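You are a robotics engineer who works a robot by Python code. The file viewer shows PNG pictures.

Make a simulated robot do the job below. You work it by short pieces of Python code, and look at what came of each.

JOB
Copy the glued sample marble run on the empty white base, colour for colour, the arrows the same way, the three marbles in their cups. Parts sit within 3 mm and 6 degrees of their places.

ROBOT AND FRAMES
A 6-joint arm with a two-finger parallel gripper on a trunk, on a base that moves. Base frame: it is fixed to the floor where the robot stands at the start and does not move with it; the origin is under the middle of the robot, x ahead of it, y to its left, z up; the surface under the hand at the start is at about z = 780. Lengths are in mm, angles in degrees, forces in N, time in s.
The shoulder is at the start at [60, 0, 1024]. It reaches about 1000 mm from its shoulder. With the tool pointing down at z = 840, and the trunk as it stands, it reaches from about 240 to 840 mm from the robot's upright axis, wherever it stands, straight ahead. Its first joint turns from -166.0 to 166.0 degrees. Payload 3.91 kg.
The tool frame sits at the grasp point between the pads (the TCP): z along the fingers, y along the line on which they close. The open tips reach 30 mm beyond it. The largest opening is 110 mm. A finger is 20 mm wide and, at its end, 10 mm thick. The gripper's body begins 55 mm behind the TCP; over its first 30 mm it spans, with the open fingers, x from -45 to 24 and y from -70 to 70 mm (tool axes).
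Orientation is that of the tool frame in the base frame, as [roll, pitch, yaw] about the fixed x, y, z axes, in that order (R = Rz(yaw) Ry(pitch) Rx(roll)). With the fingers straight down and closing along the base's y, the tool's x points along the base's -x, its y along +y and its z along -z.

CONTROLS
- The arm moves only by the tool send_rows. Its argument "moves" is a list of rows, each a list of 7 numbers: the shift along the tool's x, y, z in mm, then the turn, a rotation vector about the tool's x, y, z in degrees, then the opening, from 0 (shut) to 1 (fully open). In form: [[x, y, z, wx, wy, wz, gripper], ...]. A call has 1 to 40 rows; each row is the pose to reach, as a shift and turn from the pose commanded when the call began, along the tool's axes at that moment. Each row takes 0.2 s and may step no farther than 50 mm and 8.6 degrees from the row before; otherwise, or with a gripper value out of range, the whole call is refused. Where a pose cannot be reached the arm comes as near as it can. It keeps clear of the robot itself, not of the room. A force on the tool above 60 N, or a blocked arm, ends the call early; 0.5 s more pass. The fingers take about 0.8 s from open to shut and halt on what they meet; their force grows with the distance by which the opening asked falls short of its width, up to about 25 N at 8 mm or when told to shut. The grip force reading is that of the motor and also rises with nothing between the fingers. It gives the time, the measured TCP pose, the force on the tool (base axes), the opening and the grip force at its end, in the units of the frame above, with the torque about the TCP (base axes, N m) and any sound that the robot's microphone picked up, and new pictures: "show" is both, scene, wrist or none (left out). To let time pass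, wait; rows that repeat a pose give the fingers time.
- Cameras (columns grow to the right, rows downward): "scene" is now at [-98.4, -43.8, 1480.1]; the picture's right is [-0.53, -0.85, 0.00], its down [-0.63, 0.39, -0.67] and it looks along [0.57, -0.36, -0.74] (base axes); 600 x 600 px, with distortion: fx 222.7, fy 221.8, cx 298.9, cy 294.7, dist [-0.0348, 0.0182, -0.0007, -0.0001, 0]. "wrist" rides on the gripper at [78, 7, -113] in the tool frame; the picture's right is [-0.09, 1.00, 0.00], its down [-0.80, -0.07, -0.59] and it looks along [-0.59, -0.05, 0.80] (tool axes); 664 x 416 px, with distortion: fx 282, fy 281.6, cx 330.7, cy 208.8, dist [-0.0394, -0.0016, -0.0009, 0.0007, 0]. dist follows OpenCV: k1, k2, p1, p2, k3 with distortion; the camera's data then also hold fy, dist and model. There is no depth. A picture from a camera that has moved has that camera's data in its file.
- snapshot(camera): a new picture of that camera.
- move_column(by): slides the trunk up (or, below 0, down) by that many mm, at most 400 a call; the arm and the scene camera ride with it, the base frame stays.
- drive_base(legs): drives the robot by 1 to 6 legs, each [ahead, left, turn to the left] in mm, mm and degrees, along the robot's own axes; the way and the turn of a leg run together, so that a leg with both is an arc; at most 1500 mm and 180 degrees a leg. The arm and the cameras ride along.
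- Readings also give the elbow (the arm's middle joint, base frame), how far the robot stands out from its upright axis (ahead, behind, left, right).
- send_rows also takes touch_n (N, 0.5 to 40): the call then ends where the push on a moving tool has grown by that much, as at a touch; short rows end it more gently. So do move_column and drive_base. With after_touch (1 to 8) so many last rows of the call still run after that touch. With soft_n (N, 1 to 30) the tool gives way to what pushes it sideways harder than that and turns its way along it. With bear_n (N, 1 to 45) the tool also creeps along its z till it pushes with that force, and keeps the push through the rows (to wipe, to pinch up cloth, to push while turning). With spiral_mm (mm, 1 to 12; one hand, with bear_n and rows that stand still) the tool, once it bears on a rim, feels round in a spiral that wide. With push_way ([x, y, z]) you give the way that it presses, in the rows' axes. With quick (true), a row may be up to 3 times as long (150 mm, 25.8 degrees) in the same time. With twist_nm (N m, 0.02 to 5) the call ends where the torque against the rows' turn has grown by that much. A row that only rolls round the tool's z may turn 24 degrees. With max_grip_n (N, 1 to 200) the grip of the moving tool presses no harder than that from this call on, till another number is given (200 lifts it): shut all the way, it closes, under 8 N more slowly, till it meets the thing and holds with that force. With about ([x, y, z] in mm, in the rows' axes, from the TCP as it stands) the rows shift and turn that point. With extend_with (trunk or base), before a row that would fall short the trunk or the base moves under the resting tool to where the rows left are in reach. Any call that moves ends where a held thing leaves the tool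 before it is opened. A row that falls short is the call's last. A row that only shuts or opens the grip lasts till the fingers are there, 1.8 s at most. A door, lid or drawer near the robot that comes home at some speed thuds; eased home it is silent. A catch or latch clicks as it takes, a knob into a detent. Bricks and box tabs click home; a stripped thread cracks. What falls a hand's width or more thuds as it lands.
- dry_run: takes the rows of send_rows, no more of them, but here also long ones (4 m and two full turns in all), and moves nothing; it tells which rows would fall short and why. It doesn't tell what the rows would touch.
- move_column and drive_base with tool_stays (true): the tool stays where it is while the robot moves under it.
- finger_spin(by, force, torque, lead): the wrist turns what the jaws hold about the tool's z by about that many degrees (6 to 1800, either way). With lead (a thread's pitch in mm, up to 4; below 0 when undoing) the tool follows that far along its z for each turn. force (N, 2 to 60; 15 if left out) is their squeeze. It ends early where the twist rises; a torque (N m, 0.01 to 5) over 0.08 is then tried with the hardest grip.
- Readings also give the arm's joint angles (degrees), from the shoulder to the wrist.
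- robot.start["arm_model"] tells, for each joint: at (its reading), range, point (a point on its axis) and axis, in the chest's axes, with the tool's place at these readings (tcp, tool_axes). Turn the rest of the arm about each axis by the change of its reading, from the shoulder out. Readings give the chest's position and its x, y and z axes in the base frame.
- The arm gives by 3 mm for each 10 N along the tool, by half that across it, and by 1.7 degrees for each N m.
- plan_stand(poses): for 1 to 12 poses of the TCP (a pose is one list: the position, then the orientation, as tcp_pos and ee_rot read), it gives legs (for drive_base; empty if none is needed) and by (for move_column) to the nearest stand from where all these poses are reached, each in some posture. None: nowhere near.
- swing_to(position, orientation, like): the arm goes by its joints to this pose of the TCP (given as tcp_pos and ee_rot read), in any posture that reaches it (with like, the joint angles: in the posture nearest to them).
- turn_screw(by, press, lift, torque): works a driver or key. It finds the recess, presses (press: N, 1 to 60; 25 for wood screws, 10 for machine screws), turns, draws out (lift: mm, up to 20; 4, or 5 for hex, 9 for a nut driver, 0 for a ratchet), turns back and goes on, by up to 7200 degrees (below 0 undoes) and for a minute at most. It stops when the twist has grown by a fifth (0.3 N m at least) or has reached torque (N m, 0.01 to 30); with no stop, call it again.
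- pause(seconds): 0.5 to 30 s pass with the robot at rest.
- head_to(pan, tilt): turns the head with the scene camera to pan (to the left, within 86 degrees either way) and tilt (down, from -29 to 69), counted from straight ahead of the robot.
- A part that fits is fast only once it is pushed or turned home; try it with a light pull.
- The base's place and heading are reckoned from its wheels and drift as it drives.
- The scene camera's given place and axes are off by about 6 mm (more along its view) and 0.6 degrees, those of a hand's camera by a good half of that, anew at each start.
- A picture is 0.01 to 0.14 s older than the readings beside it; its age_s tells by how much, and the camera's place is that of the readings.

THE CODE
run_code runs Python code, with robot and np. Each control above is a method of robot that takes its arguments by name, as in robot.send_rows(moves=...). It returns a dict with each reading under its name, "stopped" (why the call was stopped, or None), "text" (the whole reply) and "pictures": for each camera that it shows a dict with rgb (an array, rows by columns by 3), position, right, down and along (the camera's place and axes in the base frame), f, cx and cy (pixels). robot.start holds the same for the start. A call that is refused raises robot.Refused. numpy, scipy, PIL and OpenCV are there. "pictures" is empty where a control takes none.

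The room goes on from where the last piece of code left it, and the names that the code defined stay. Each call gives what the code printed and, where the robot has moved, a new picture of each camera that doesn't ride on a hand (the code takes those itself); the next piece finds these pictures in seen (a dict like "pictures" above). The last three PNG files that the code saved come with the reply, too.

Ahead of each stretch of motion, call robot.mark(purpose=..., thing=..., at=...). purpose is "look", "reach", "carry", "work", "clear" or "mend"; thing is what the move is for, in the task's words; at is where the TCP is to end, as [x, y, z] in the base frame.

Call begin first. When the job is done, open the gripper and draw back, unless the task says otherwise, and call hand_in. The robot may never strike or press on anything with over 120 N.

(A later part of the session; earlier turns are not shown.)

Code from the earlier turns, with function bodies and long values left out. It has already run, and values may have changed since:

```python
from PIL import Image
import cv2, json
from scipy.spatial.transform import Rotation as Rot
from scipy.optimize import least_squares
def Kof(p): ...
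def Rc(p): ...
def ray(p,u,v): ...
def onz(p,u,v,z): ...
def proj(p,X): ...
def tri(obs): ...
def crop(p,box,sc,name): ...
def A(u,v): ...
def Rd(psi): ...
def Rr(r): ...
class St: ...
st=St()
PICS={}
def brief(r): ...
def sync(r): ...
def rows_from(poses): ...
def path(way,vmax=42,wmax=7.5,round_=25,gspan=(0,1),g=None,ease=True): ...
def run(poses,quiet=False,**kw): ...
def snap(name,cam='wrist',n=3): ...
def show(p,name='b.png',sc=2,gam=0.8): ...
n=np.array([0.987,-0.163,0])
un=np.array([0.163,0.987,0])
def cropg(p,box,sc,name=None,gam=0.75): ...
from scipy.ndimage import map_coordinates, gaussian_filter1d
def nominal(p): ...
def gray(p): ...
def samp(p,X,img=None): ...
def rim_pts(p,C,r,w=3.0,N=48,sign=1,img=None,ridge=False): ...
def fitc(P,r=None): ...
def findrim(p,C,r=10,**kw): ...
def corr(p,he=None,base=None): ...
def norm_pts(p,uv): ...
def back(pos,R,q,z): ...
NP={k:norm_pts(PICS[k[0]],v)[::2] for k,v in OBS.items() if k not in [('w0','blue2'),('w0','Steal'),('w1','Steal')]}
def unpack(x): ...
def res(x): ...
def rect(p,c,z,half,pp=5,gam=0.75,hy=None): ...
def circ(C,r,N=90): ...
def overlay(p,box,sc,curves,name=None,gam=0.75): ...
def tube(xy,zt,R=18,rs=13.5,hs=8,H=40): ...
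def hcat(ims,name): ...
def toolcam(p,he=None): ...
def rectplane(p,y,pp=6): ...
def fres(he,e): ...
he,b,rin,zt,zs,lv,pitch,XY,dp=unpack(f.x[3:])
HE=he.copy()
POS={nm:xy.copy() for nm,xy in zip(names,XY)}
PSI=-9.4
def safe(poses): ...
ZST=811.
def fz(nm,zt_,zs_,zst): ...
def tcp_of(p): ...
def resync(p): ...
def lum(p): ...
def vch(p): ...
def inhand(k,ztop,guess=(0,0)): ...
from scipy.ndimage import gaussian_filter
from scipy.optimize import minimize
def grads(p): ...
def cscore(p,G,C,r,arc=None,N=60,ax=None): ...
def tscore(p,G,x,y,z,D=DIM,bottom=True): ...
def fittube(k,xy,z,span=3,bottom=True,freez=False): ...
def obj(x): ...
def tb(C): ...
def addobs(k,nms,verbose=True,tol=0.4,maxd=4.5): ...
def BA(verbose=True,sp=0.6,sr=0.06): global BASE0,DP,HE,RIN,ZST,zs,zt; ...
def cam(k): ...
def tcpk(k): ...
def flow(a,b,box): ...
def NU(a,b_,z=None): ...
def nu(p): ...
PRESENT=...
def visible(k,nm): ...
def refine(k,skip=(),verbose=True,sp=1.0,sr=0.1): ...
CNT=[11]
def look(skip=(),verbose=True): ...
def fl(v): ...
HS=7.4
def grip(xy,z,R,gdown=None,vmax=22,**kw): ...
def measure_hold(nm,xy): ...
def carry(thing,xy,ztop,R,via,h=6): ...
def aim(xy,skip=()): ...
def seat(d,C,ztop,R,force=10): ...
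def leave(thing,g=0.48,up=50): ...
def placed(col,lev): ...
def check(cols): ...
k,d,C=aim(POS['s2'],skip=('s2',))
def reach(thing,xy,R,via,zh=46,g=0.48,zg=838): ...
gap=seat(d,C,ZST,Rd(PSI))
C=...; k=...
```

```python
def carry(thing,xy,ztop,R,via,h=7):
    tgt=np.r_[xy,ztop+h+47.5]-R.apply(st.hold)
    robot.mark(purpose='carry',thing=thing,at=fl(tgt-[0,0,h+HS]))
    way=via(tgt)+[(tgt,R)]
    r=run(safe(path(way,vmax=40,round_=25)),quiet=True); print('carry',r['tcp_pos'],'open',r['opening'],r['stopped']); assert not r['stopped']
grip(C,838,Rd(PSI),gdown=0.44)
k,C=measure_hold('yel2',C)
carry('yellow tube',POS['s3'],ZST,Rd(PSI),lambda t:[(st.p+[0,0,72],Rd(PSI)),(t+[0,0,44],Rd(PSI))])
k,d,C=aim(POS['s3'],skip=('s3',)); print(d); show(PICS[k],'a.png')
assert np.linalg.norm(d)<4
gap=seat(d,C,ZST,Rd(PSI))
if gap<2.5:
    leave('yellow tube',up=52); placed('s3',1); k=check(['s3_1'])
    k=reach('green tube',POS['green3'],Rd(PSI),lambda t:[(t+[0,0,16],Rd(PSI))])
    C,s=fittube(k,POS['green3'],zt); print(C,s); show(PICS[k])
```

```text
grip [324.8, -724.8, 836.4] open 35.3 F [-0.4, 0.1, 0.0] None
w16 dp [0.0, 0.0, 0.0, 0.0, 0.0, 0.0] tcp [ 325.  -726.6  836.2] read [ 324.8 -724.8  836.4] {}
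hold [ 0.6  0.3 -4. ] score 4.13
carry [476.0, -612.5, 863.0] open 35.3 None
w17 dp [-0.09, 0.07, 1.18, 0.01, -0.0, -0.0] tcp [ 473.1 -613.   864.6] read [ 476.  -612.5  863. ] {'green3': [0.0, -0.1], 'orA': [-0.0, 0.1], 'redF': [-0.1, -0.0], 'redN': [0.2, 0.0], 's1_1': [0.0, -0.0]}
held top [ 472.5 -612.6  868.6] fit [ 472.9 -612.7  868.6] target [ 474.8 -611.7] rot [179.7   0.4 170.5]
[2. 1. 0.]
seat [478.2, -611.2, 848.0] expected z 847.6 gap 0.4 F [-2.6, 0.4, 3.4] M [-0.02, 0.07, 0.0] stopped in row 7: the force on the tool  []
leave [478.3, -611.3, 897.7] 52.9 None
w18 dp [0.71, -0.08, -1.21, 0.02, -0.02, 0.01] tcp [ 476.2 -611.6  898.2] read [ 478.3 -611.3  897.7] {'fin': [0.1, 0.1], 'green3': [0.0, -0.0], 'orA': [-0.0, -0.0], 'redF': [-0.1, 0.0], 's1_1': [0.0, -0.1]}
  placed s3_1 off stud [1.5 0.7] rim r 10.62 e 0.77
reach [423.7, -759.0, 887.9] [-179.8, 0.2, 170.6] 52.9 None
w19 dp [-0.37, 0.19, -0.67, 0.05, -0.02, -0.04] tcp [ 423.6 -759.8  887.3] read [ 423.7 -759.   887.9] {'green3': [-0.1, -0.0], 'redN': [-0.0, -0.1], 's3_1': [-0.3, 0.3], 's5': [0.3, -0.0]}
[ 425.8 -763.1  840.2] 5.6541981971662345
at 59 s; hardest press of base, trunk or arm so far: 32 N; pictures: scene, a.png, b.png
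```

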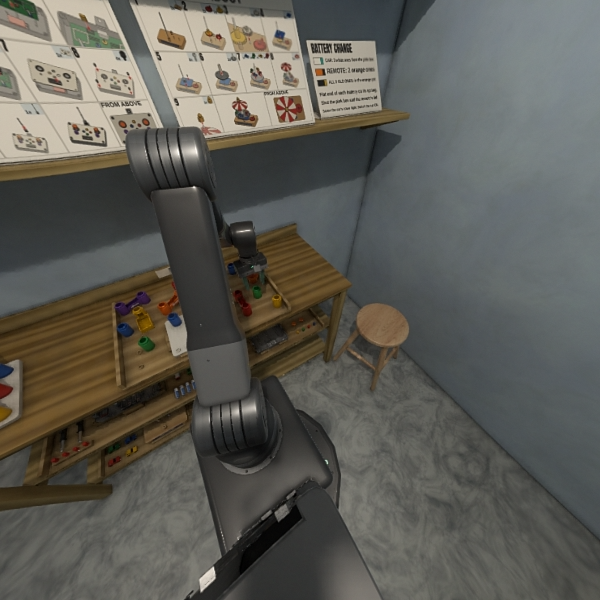

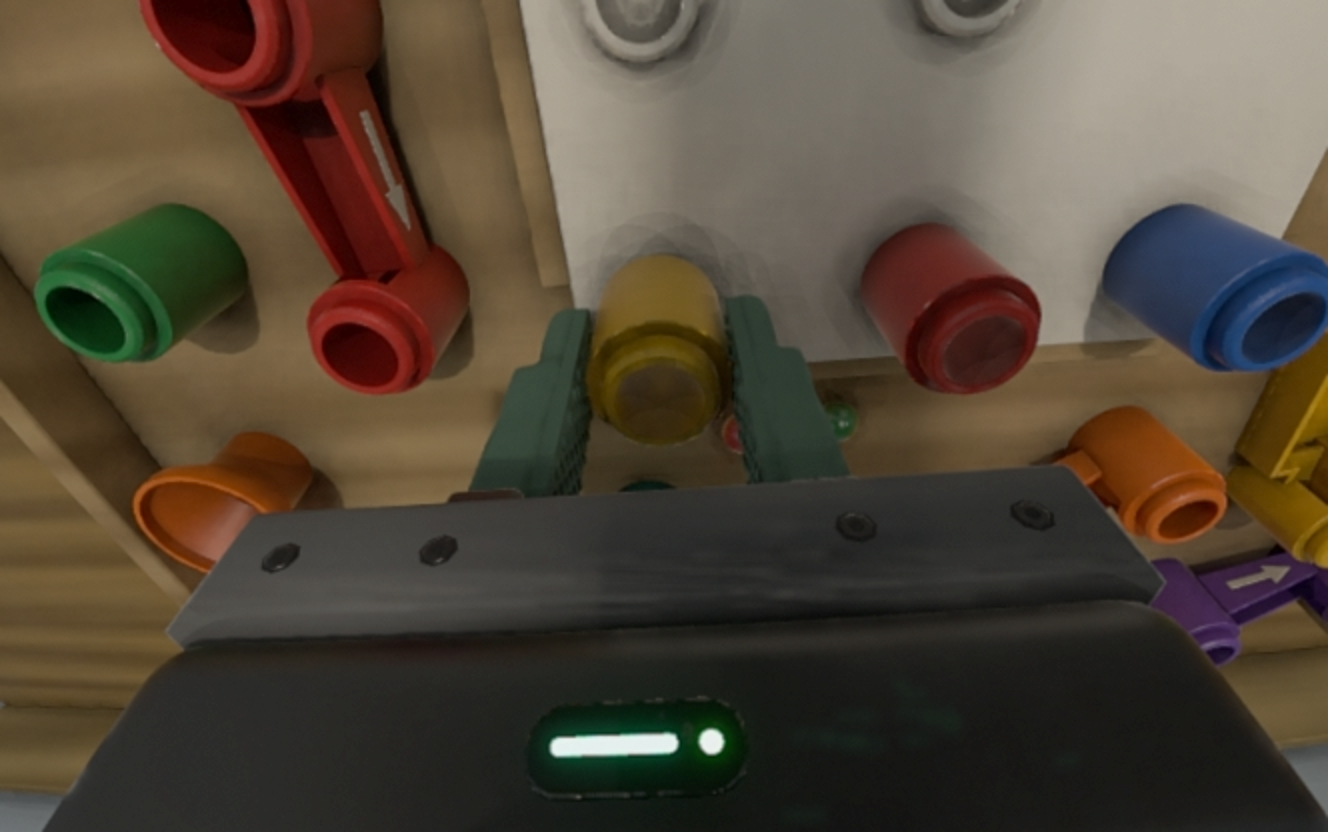

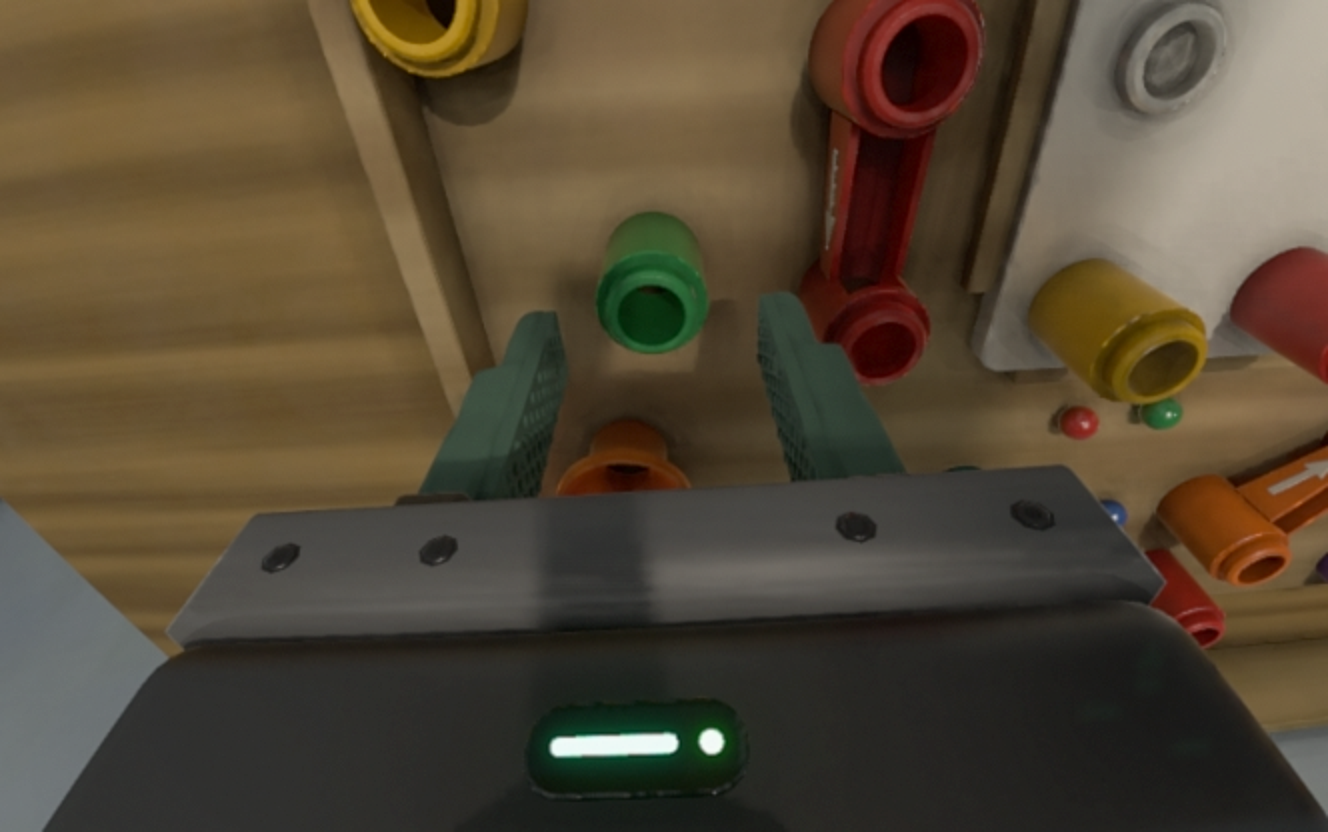

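```python
def look(skip=(),verbose=True,gain=0.5):
    CNT[0]+=1; k='w%d'%CNT[0]; snap(k,n=2); use=refine(k,skip=skip,verbose=False); st.k=k
    t=tcpk(k)[0]; e=t-st.p; gn=gain if use else 0.15
    st.p=st.p+e*[gn,gn,0.6 if use else 0.3]
    if verbose: print(k,'tcp',t,'err',e,'dp',np.round(DP[k],1).tolist(),use)
    return k
def aim(xy,skip=()):
    k=look(skip=skip); t,R=tcpk(k); C=t+R.apply(st.hold); C2,s=fittube(k,C[:2],C[2],span=1.5)
    C3=0.5*(C+C2)+(st.p-t)
    print('held top',C,'fit',C2,'target',xy,'rot',R.as_euler('xyz',degrees=True)); return k,np.r_[np.array(xy)-C3[:2],0],C3
def seat(d,C,ztop,R,force=10):
    trav=C[2]-(ztop+40); p0=st.p+d; zexp=st.p[2]-trav
    zs_=[3]+list(np.arange(6.5,trav+7.5,3.0))
    r=run([(p0-[0,0,z],R,0.0) for z in zs_],quiet=True,touch_n=force)
    if r['stopped']: st.p=np.r_[p0[:2],0.5*(r['tcp_pos'][2]+zexp) if abs(r['tcp_pos'][2]-zexp)<2 else r['tcp_pos'][2]]; st.R=R
    gap=r['tcp_pos'][2]-zexp
    print('seat',r['tcp_pos'],'expected z %.1f gap %.1f'%(zexp,gap),'F',r['wrist_force'],'M',r['moment'],r['stopped'] and r['stopped'][:40],[l for l in r['text'].split('\n') if 'sound' in l or 'hear' in l]); st.zexp=zexp; return gap
def seated_err(xy,ztop,skip=()):
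    k=look(skip=skip,gain=0.0); t,R=tcpk(k); C=t+R.apply(st.hold); C2,s=fittube(k,C[:2],C[2],span=1.5)
    e=0.5*(C+C2)[:2]-xy; print('  seated: off',e,'top %.1f vs %.1f'%(C[2],ztop+40)); return e,C[2]-ztop-40
def leave(thing,g=0.48,up=50,shift=None):
    poses=[]
    p=st.p.copy()
    if shift is not None and np.linalg.norm(shift)>0: p[:2]+=shift; poses.append((p.copy(),st.R,0.0))
    tgt=p+[0,0,up]; robot.mark(purpose='clear',thing=thing,at=fl(tgt))
    poses.append((p.copy(),st.R,g)); keep=st.p; st.p=p; st.g=g; poses+=path([(tgt,st.R)],vmax=25); st.p=keep
    r=run(poses,quiet=True); print('leave',r['tcp_pos'],r['opening'],r['stopped']); assert not r['stopped']
def check(cols):
    k=look(skip=cols)
    for nm in cols:
        z=fz(nm,zt,zs,ZST); C,s=fittube(k,POS[nm],z,bottom=False)
        print('  placed',nm,'off stud',C[:2]-POS[nm[:2]],'score %.2f'%s); POS[nm]=C[:2].copy()
    return k
st.p=st.p+[0.8,-1.2,0]
grip(C,838,Rd(PSI),gdown=0.46)
k,C=measure_hold('green3',C)
carry('green tube',POS['s5'],ZST,Rd(PSI),lambda t:[(st.p+[0,0,74],Rd(PSI)),(t+[0,0,46],Rd(PSI))])
k,d,C=aim(POS['s5'],skip=('s5',)); print(d); show(PICS[k],'a.png')
assert np.linalg.norm(d)<4
gap=seat(d,C,ZST,Rd(PSI))
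e,dz=seated_err(POS['s5'],ZST,skip=('s5',))
```

```text
grip [426.3, -765.2, 837.7] open 35.7 F [-0.5, 0.2, 0.1] None
w20 tcp [ 425.1 -763.6  836.8] err [-0.8 -0.5 -1.2] dp [0.2, 0.6, -0.2, -0.0, 0.0, 0.0] ['redN']
hold [ 0.5  0.2 -3.4] score 4.43
carry [400.7, -600.5, 862.5] open 35.7 None
w21 tcp [ 398.4 -601.   862.5] err [ 1.8 -2.6 -0.2] dp [0.6, 1.4, -1.6, -0.0, 0.0, -0.2] ['redN', 's4']
held top [ 397.9 -600.7  865.8] fit [ 397.7 -600.8  865.8] target [ 396.1 -598.1] rot [-179.9    0.2  170.6]
[-0.8  1.4  0. ]
seat [397.5, -597.8, 849.3] expected z 848.2 gap 1.1 F [0.6, 0.2, 3.1] M [-0.01, -0.03, 0.05] stopped in row 7: the force on the tool  []
w22 tcp [ 396.4 -598.   849.3] err [-0.2  0.3  0.6] dp [0.1, -0.7, -0.2, 0.0, 0.0, -0.1] ['redN', 's4']
  seated: off [-0.2  0.3] top 852.7 vs 851.6
at 65 s; hardest press of base, trunk or arm so far: 32 N; pictures: scene, a.png
```

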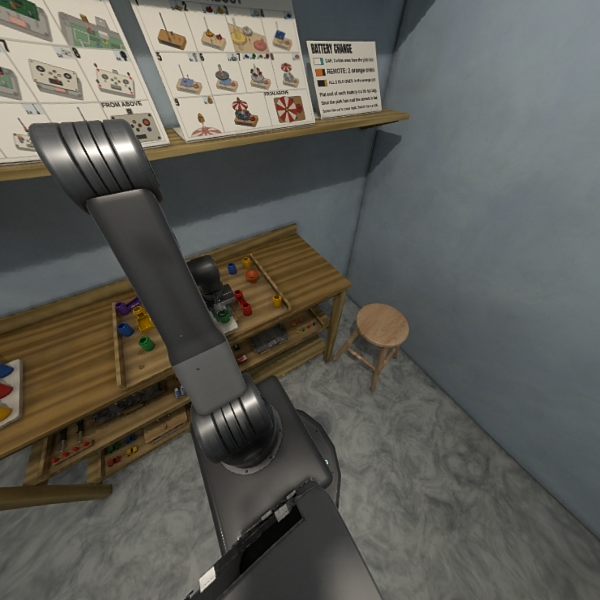

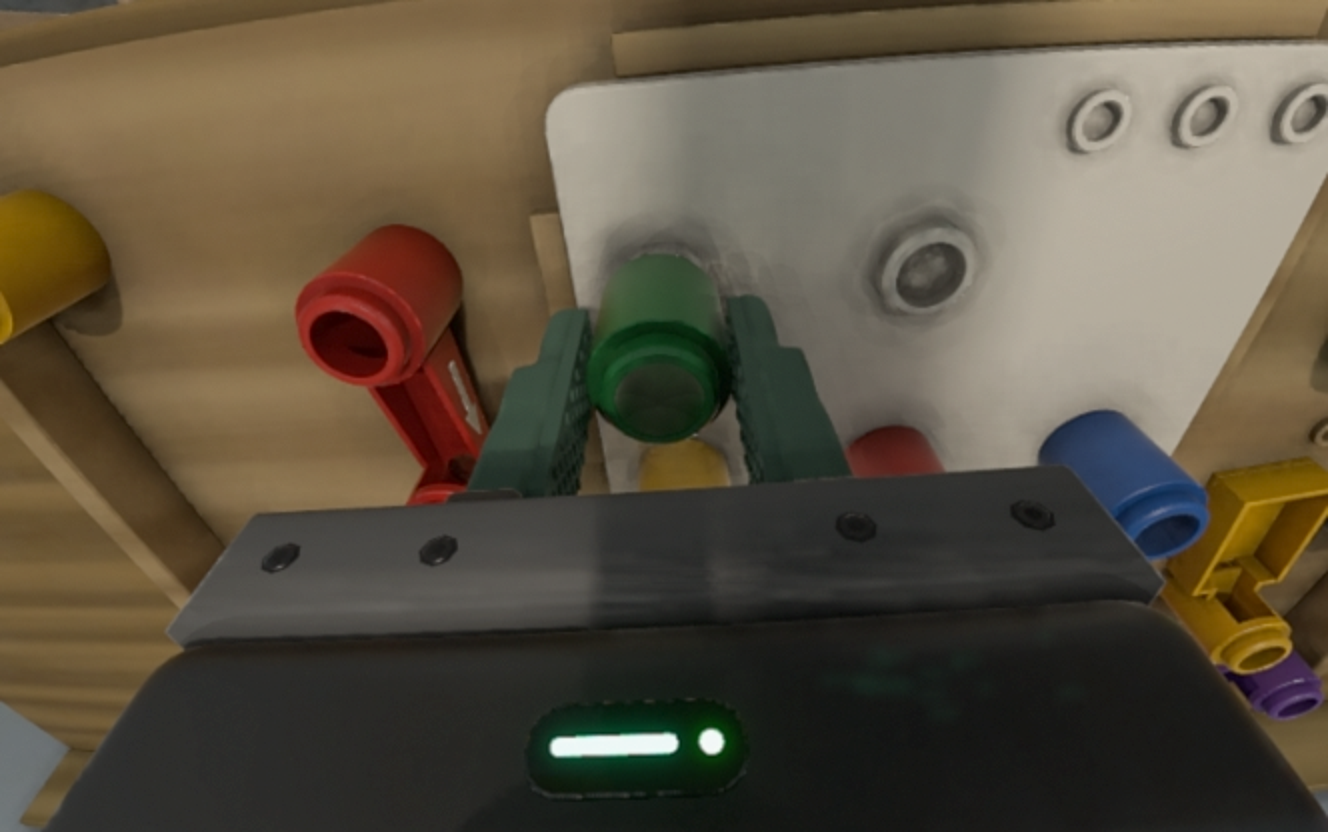

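```python
def U(k,u,v,sc=2): return (cam(k),(u+.5)/sc-.5,(v+.5)/sc-.5)
# outer top corners of the finish tray's far end (from enlarged pictures)
def C2_(u,v): return (cam('w2'),(u+.5)/6-.5,70+(v+.5)/6-.5)
def C3_(u,v): return (cam('w3'),370+(u+.5)/5-.5,(v+.5)/5-.5)
print(tri([C2_(112,228),C3_(580,668),U('w14',1044,296)]))
print(tri([C2_(385,172),C3_(729,650),U('w14',1180,292)]))
print(tri([C2_(315,560),C3_(568,852),U('w14',1038,441)]))
print(tri([C2_(560,512),C3_(697,830),U('w14',1140,423)]))
hcat([Image.fromarray(rect(cam(k),NU(640,-258),812,70,pp=5,hy=45)) for k in('w2','w3','w14')],'a.png')
# sample, in its own frame (first stand)
Sx=POS['Steal']-POS['Sred']; print('sample row heading',np.degrees(np.arctan2(Sx[1],Sx[0])))
n_,un_=n,un
n=np.r_[Sx/np.linalg.norm(Sx),0]; un=np.array([-n[1],n[0],0])
im=rect(cam('w1'),POS['Sor']+[40,10],ZST-11.5+12,90,pp=5,hy=70); n,un=n_,un_
Image.fromarray(im).save('b.png')
```

```text
(array([ 546.2, -384.9,  803.8]), [array([ 0.4, -2.1]), array([-1.7, -0.2]), array([2.4, 3.3])])
(array([ 548.1, -338.4,  811.6]), [array([-0. ,  0.6]), array([ 0.2, -0. ]), array([ 0. , -0.8])])
(array([ 612. , -385.3,  813. ]), [array([-0.1,  0.1]), array([0.1, 0.2]), array([-0.2, -0.5])])
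(array([ 613.5, -341.1,  813.5]), [array([-0.1, -0.6]), array([0.6, 0.1]), array([-1.3,  0.4])])
sample row heading -0.6853651869495145
at 65 s; hardest press of base, trunk or arm so far: 32 N; pictures: a.png, b.png
```

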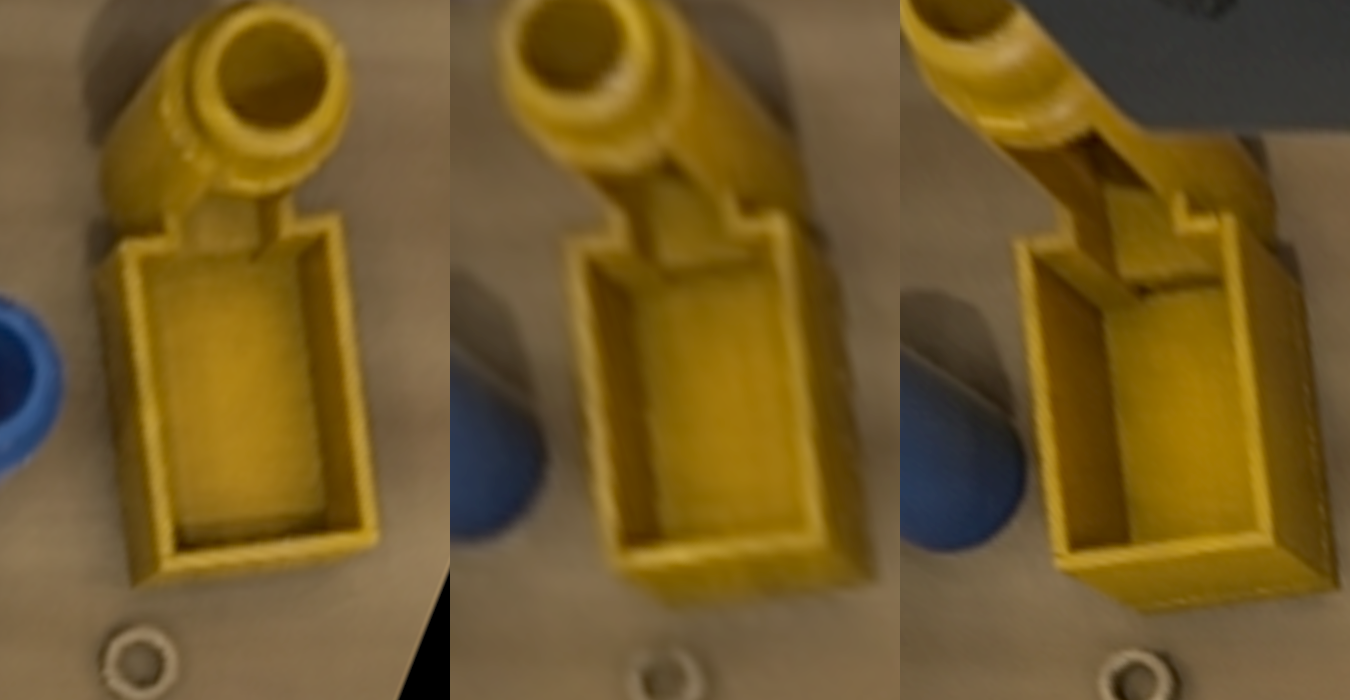

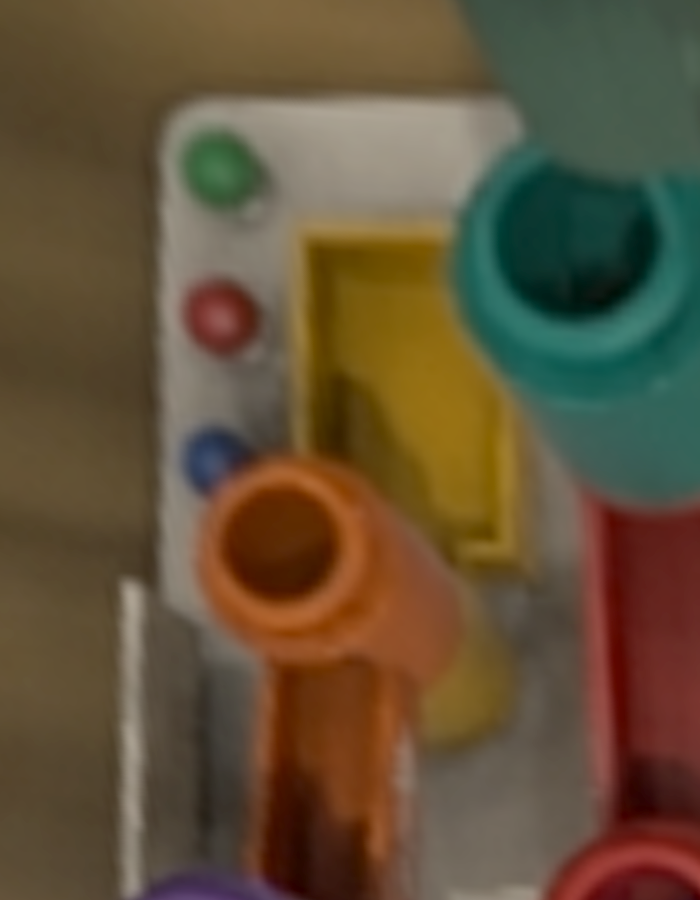

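```python
def marble_px(k,uv,rpx):
    p=cam(k); G=grads(k)
    # sphere outline as a cone about the centre ray
    def sc(x):
        d=ray(p,x[0],x[1]); a=np.cross(d,[0,0,1.]); a/=np.linalg.norm(a); b_=np.cross(d,a); t=np.arange(40)*2*np.pi/40
        f_=lambda t:proj(p,p['position']+100*(d+x[2]/282*(np.outer(np.cos(t),a)+np.outer(np.sin(t),b_))))
        A_=f_(t); T=f_(t+.01)-A_; T/=np.linalg.norm(T,axis=1)[:,None]
        I=PICS[k].setdefault('chr',None)
        if I is None:
            rgb=PICS[k]['rgb'].astype(float)+8; ch=rgb/rgb.sum(2,keepdims=True)
            I=PICS[k]['chr']=([gaussian_filter(ch[...,c],0.8,order=(0,1)) for c in range(3)],[gaussian_filter(ch[...,c],0.8,order=(1,0)) for c in range(3)])
        g=np.stack([map_coordinates(I[0][c],A_.T[::-1],order=1)*T[:,1]-map_coordinates(I[1][c],A_.T[::-1],order=1)*T[:,0] for c in range(3)],-1)
        return -np.sqrt(np.linalg.norm(g,axis=1)).mean()
    x0=np.array([*uv,rpx]); best=min(([uv[0]+a,uv[1]+b_,rpx] for a in(-2,-1,0,1,2) for b_ in(-2,-1,0,1,2)),key=sc); x0=np.array(best,float)
    f=minimize(sc,x0,method='Nelder-Mead',options=dict(initial_simplex=[x0,x0+[.5,0,0],x0+[0,.5,0],x0+[0,0,.5]],xatol=.02,fatol=1e-5)); return f.x
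MB={}
for nm,obs in dict(red=[('w6',(173,234),9),('w7',(163,245.5),9),('w19',(539.5,211),7),('w3',(356,157),4.5)],green=[('w6',(216,229),9),('w7',(208,240.5),9),('w14',(315.5,192.5),8.5),('w19',(580.5,206.5),7),('w3',(377.5,154.5),4.5)],blue=[('w3',(378,187),4),('w1',(59.5,130.5),3.5),('w0',(16,179),4)]).items():
    xs=[(k,marble_px(k,uv,r_)) for k,uv,r_ in obs]; X,e=tri([(cam(k),x[0],x[1]) for k,x in xs]); MB[nm]=X
    print(nm,X,nu(X),e,[round(x[2]/282*np.linalg.norm(X-cam(k)['position']),2) for k,x in xs])
for nm in('c1','c2','c3'):
    obs=[]
    for k in('w4','w5','w11','w21','w22'):
        if k not in DP: continue
        try:
            C=np.r_[POS[nm],807.]
            for w in(2.5,1.5,1.5):
                P,uv=rim_pts(cam(k),C,5.2,w); c,rr,e=fitc(P); C[:2]=c
            if e<0.25 and len(P)>35: obs.append((cam(k),*proj(cam(k),C)[0])); print(nm,k,C,round(rr,2),round(e,2))
        except Exception as ex: pass
    X,e=tri(obs); print(nm,X,nu(X),e); MB[nm]=X
hcat([cropg(PICS['w7'],(140,215,235,265),8,gam=.6),cropg(PICS['w21'],(520,30,650,90),6,gam=.9)],'a.png')
```

```text
red [ 541.1 -596.5  801.1] [ 631.3 -500.5] [array([-0. , -0.2]), array([-0. ,  0.2]), array([-0.1,  0.1]), array([ 0., -0.])] [np.float64(7.1), np.float64(7.1), np.float64(7.04), np.float64(7.43)]
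green [ 544.6 -559.9  801.6] [ 628.8 -463.8] [array([-0.3,  0.1]), array([-0.3,  0.2]), array([0.2, 0.5]), array([-0.6, -0.5]), array([ 0.4, -0.1])] [np.float64(6.93), np.float64(6.94), np.float64(7.22), np.float64(6.1), np.float64(6.88)]
blue [ 610.1 -569.1  802.1] [ 694.9 -462.2] [array([0. , 0.2]), array([-0.1, -0.1]), array([ 0.1, -0.1])] [np.float64(7.0), np.float64(6.57), np.float64(6.64)]
c1 w5 [ 387.7 -414.7  807. ] 5.12 0.17
c1 w21 [ 387.3 -413.   807. ] 4.99 0.1
c1 [ 387.1 -414.1  808.1] [ 449.6 -345.6] [array([-0.1, -0.3]), array([0. , 0.3])]
c2 w4 [ 382.4 -443.9  807. ] 5.08 0.24
c2 w5 [ 382.6 -444.5  807. ] 5.03 0.15
c2 w11 [ 382.9 -442.1  807. ] 5.02 0.14
c2 w21 [ 382.3 -442.6  807. ] 5.08 0.15
c2 w22 [ 382.4 -442.6  807. ] 5.09 0.17
c2 [ 382.  -443.5  808.2] [ 449.4 -375.4] [array([-0.2, -0.1]), array([ 0.1, -0.3]), array([-0.2, -0.1]), array([0.2, 0.3]), array([0.2, 0.2])]
c3 w4 [ 377.4 -473.8  807. ] 5.07 0.11
c3 w5 [ 377.4 -474.3  807. ] 5.02 0.14
c3 w11 [ 377.8 -471.9  807. ] 5.02 0.13
c3 w21 [ 377.2 -472.5  807. ] 5.15 0.12
c3 w22 [ 377.4 -472.3  807. ] 5.12 0.1
c3 [ 377.  -473.1  808.2] [ 449.2 -405.5] [array([-0.2, -0.2]), array([ 0.1, -0.1]), array([-0.3,  0. ]), array([0.3, 0.2]), array([0.2, 0. ])]
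at 65 s; hardest press of base, trunk or arm so far: 32 N; pictures: a.png
```

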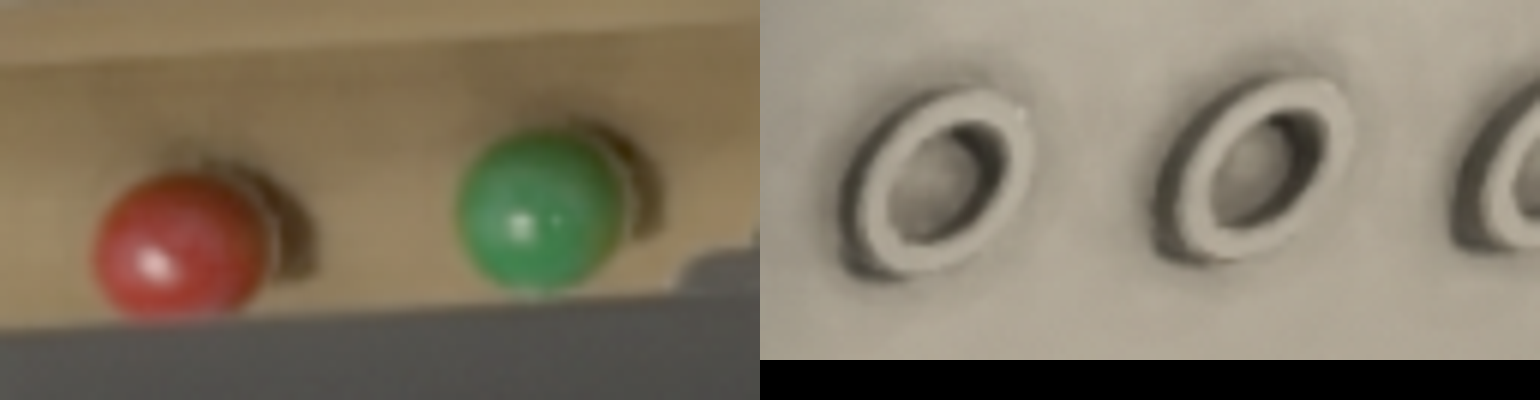

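```python
def front(k,x=9.8,pp=8):
    p=toolcam(PICS[k]); ys=np.arange(-85,85,1/pp); zs_=np.arange(-30,45,1/pp)
    Z,Y=np.meshgrid(zs_,ys,indexing='ij'); X=np.stack([np.full_like(Y,x),Y,Z],-1)
    uv=proj(p,X.reshape(-1,3)).reshape(*Z.shape,2).astype(np.float32)
    return cv2.remap(PICS[k]['rgb'],uv[...,0],uv[...,1],cv2.INTER_CUBIC),ys,zs_
ims=[]
for k,w in(('w0',110),('w3',66),('w4',60.7),('w14',52.6),('w19',52.9),('w6',34.8)):
    im,ys,zs_=front(k); I=np.sqrt(im.astype(float)); out=[]
    for s_ in(-1,1):
        # outer edge between z=14..22, and tip edge
        gy=np.linalg.norm(gaussian_filter(I,(1,2,0),order=(0,1,0)),axis=2)[(zs_>-12)&(zs_<-2)]
        m=(s_*ys>w/2+12)&(s_*ys<w/2+24); a=np.median(ys[m][gy[:,m].argmax(1)])
        gy=np.linalg.norm(gaussian_filter(I,(1,2,0),order=(0,1,0)),axis=2)[(zs_>8)&(zs_<16)]
        m=(s_*ys>w/2+8)&(s_*ys<w/2+16); b_=np.median(ys[m][gy[:,m].argmax(1)])
        gz=np.linalg.norm(gaussian_filter(I,(2,1,0),order=(1,0,0)),axis=2)[:,(s_*ys>w/2+2.5)&(s_*ys<w/2+6)].mean(1)
        m=(zs_>24)&(zs_<36); out.append((round(s_*a-w/2,2),round(s_*b_-w/2,2),zs_[m][gz[m].argmax()]))
    print(k,w,np.array(out).round(2).tolist())
    if k in('w0','w14'): ims.append((255*(im/255.)**.6).astype(np.uint8))
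Image.fromarray(np.vstack(ims)).save('a.png')
```

```text
w0 110 [[15.12, 11.12, 30.12], [21.5, 10.38, 29.38]]
w3 66 [[17.88, 10.62, 30.25], [16.88, 10.62, 30.25]]
w4 60.7 [[15.27, 10.4, 29.88], [15.27, 10.65, 29.88]]
w14 52.6 [[15.2, 10.45, 30.12], [15.45, 10.82, 30.12]]
w19 52.9 [[19.55, 14.8, 30.12], [15.92, 11.18, 30.5]]
w6 34.8 [[14.98, 10.48, 29.88], [14.98, 15.35, 29.75]]
at 65 s; hardest press of base, trunk or arm so far: 32 N; pictures: a.png
```

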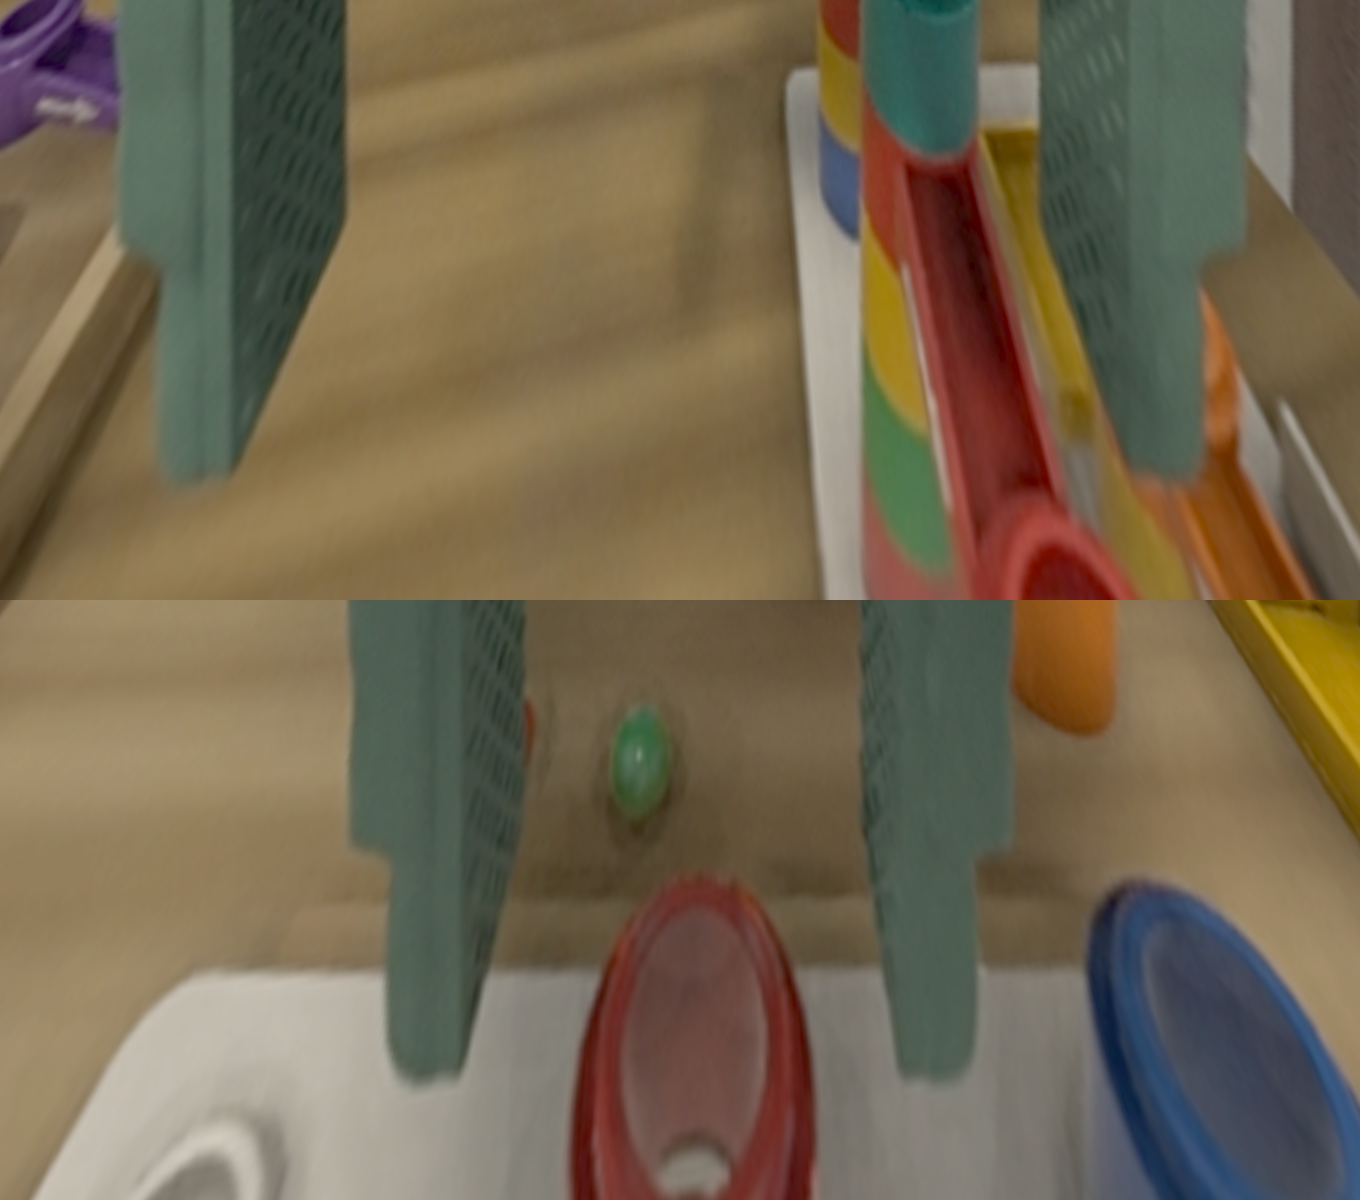

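```python
leave('green tube',up=52); placed('s5',1); k=check(['s5_1'])
def reach_marble(nm,via):
    M=MB[nm]; tgt=np.r_[M[:2],M[2]+58]; robot.mark(purpose='reach',thing=nm+' marble',at=fl(M+[0,0,26.7]))
    r=run(safe(path(via(tgt)+[(tgt,Rd(PSI))],g=0.24,gspan=(0.1,0.8),round_=25)),quiet=True); print('reach',r['tcp_pos'],r['ee_rot'],r['opening'],r['stopped']); assert not r['stopped']
    k=look(); p=cam(k); uv=proj(p,M)[0]; x=marble_px(k,uv,7*282/np.linalg.norm(M-p['position'])); X=onz(p,x[0],x[1],M[2])
    print('marble',X,'map',M,'r %.2f'%(x[2]/282*np.linalg.norm(X-p['position']))); return k,X
k,X=reach_marble('red',lambda t:[(np.r_[t[:2],903],Rd(PSI))]); show(PICS[k])
```

```text
leave [397.9, -596.7, 901.1] 52.8 None
w23 tcp [ 396.7 -597.4  901.4] err [0.1 0.9 0.3] dp [0.7, -0.7, -0.2, 0.0, 0.1, -0.0] ['redN', 's4', 'yel3']
  placed s5_1 off stud [0.5 0. ] score 4.24
reach [543.4, -595.2, 859.2] [-179.7, 0.1, 170.6] 26.2 None
w24 tcp [ 542.  -595.7  859.2] err [0.8 0.8 0. ] dp [0.5, -0.6, -0.8, 0.0, 0.1, -0.0] ['orA', 'purB', 'redF', 's3_1']
marble [ 541.5 -596.3  801.1] map [ 541.1 -596.5  801.1] r 7.24
at 68 s; hardest press of base, trunk or arm so far: 32 N; pictures: scene, b.png
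```

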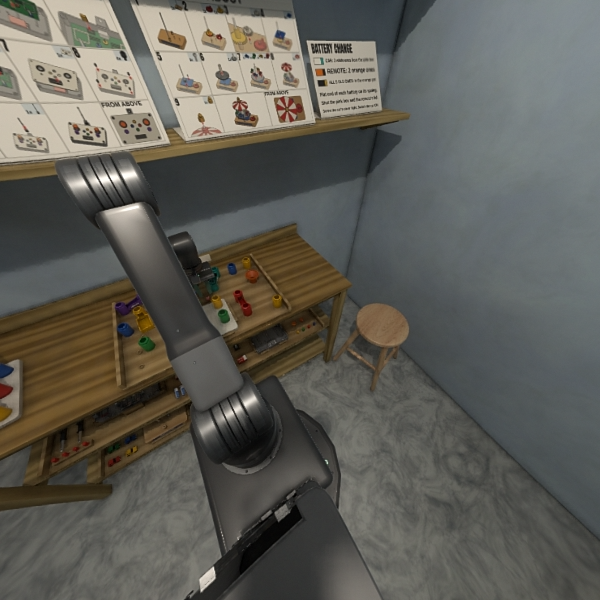

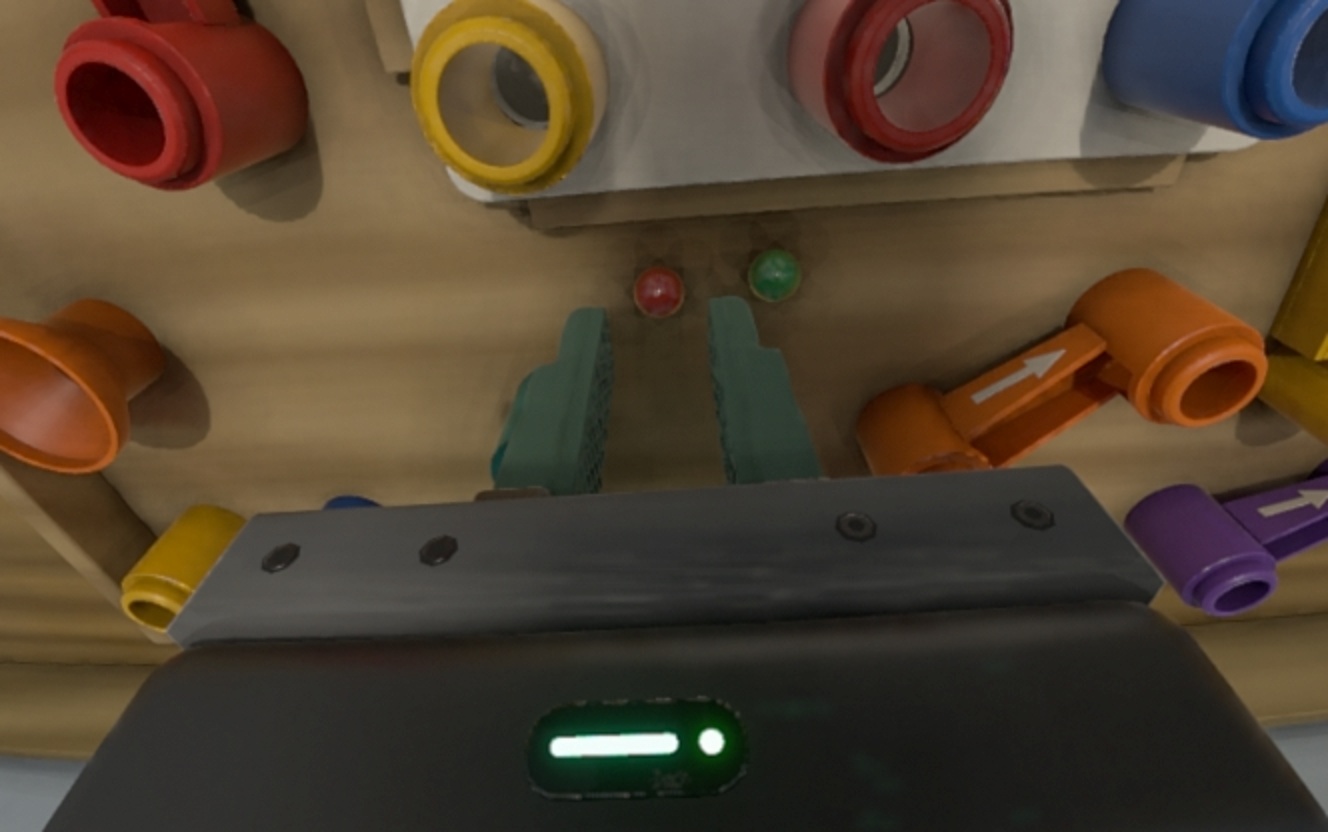

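```python
def grip_marble(nm,X):
    grip(X,801.3+26.8,Rd(PSI),vmax=15,max_grip_n=12)
    k=look(); p=cam(k); t,R=tcpk(k); M=np.r_[X[:2],801.3]
    x=marble_px(k,proj(p,M)[0],7*282/np.linalg.norm(M-p['position'])); Y=onz(p,x[0],x[1],801.3); st.mh=R.inv().apply(Y-t)
    print('marble in hand',st.mh,'r %.2f'%(x[2]/282*np.linalg.norm(Y-p['position'])),st.r['finger_force']); return k
k=grip_marble('red',X); cropg(PICS[k],(250,100,420,250),6,'a.png',gam=.6);
```

```text
grip [542.1, -595.0, 826.5] open 14.5 F [0.8, -0.2, 2.0] None
w25 tcp [ 541.1 -596.1  827.4] err [-0.4  0.2 -0.7] dp [0.6, -0.2, 0.3, -0.0, 0.1, -0.0] ['orA', 's3_1']
marble in hand [-0.2  0.1 26.1] r 7.15 11.2
at 71 s; hardest press of base, trunk or arm so far: 32 N; pictures: scene, a.png
```

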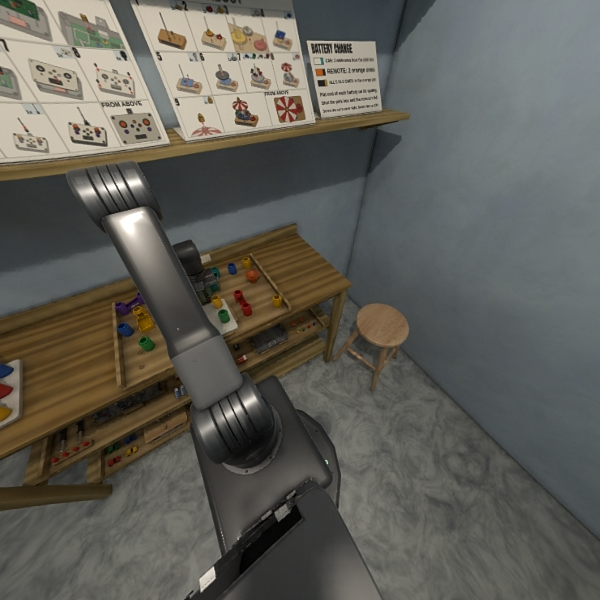

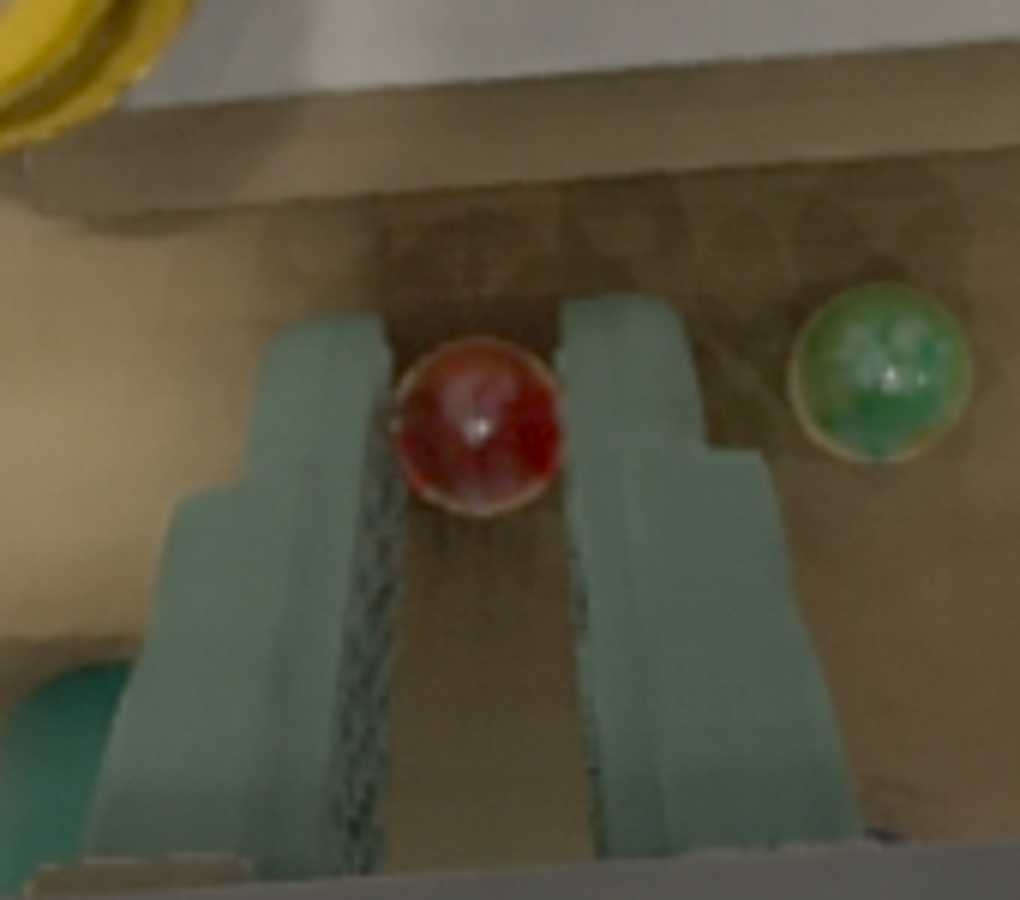

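```python
def carry_marble(nm,cup):
    tgt=np.r_[MB[cup][:2],813.1+8]-Rd(PSI).apply(st.mh)
    robot.mark(purpose='carry',thing=nm+' marble',at=fl(tgt-[0,0,8]))
    p0=st.p.copy(); pre=[(p0+[0,0,2],Rd(PSI),0.0)]; st.p=p0+[0,0,2]
    poses=pre+path([(np.r_[p0[:2],905],Rd(PSI)),(np.r_[tgt[:2],905],Rd(PSI)),(tgt,Rd(PSI))],vmax=38,round_=28); st.p=p0
    r=run(safe(poses),quiet=True); print('carry',r['tcp_pos'],'open',r['opening'],r['finger_force'],r['stopped']); assert not r['stopped']
    k=look(); p=cam(k); t,R=tcpk(k); M=t+R.apply(st.mh)
    x=marble_px(k,proj(p,M)[0],7*282/np.linalg.norm(M-p['position'])); Y=onz(p,x[0],x[1],M[2])
    print('marble',Y,'pred',M,'cup',MB[cup],'r %.2f'%(x[2]/282*np.linalg.norm(Y-p['position'])))
    Y=Y+(st.p-t); return k,np.r_[MB[cup][:2]-Y[:2],0],Y
k,d,Y=carry_marble('red','c2'); print(d); 
overlay(cam(k),np.array((180,60,520,260)),4,[circ(MB[c],r_,30) for c in('c1','c2','c3') for r_ in(5,7.5)],'a.png');
```

```text
carry [382.5, -444.7, 849.8] open 14.5 11.2 None
w26 tcp [ 381.3 -444.2  848.8] err [-0.5 -0.7  1.7] dp [0.3, -0.2, -0.0, -0.0, -0.0, -0.0] ['s4', 's5_1']
marble [ 381.6 -444.1  822.8] pred [ 381.6 -444.2  822.8] cup [ 382.  -443.5  808.2] r 6.84
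[0.2 0.2 0. ]
at 74 s; hardest press of base, trunk or arm so far: 32 N; pictures: scene, a.png
```

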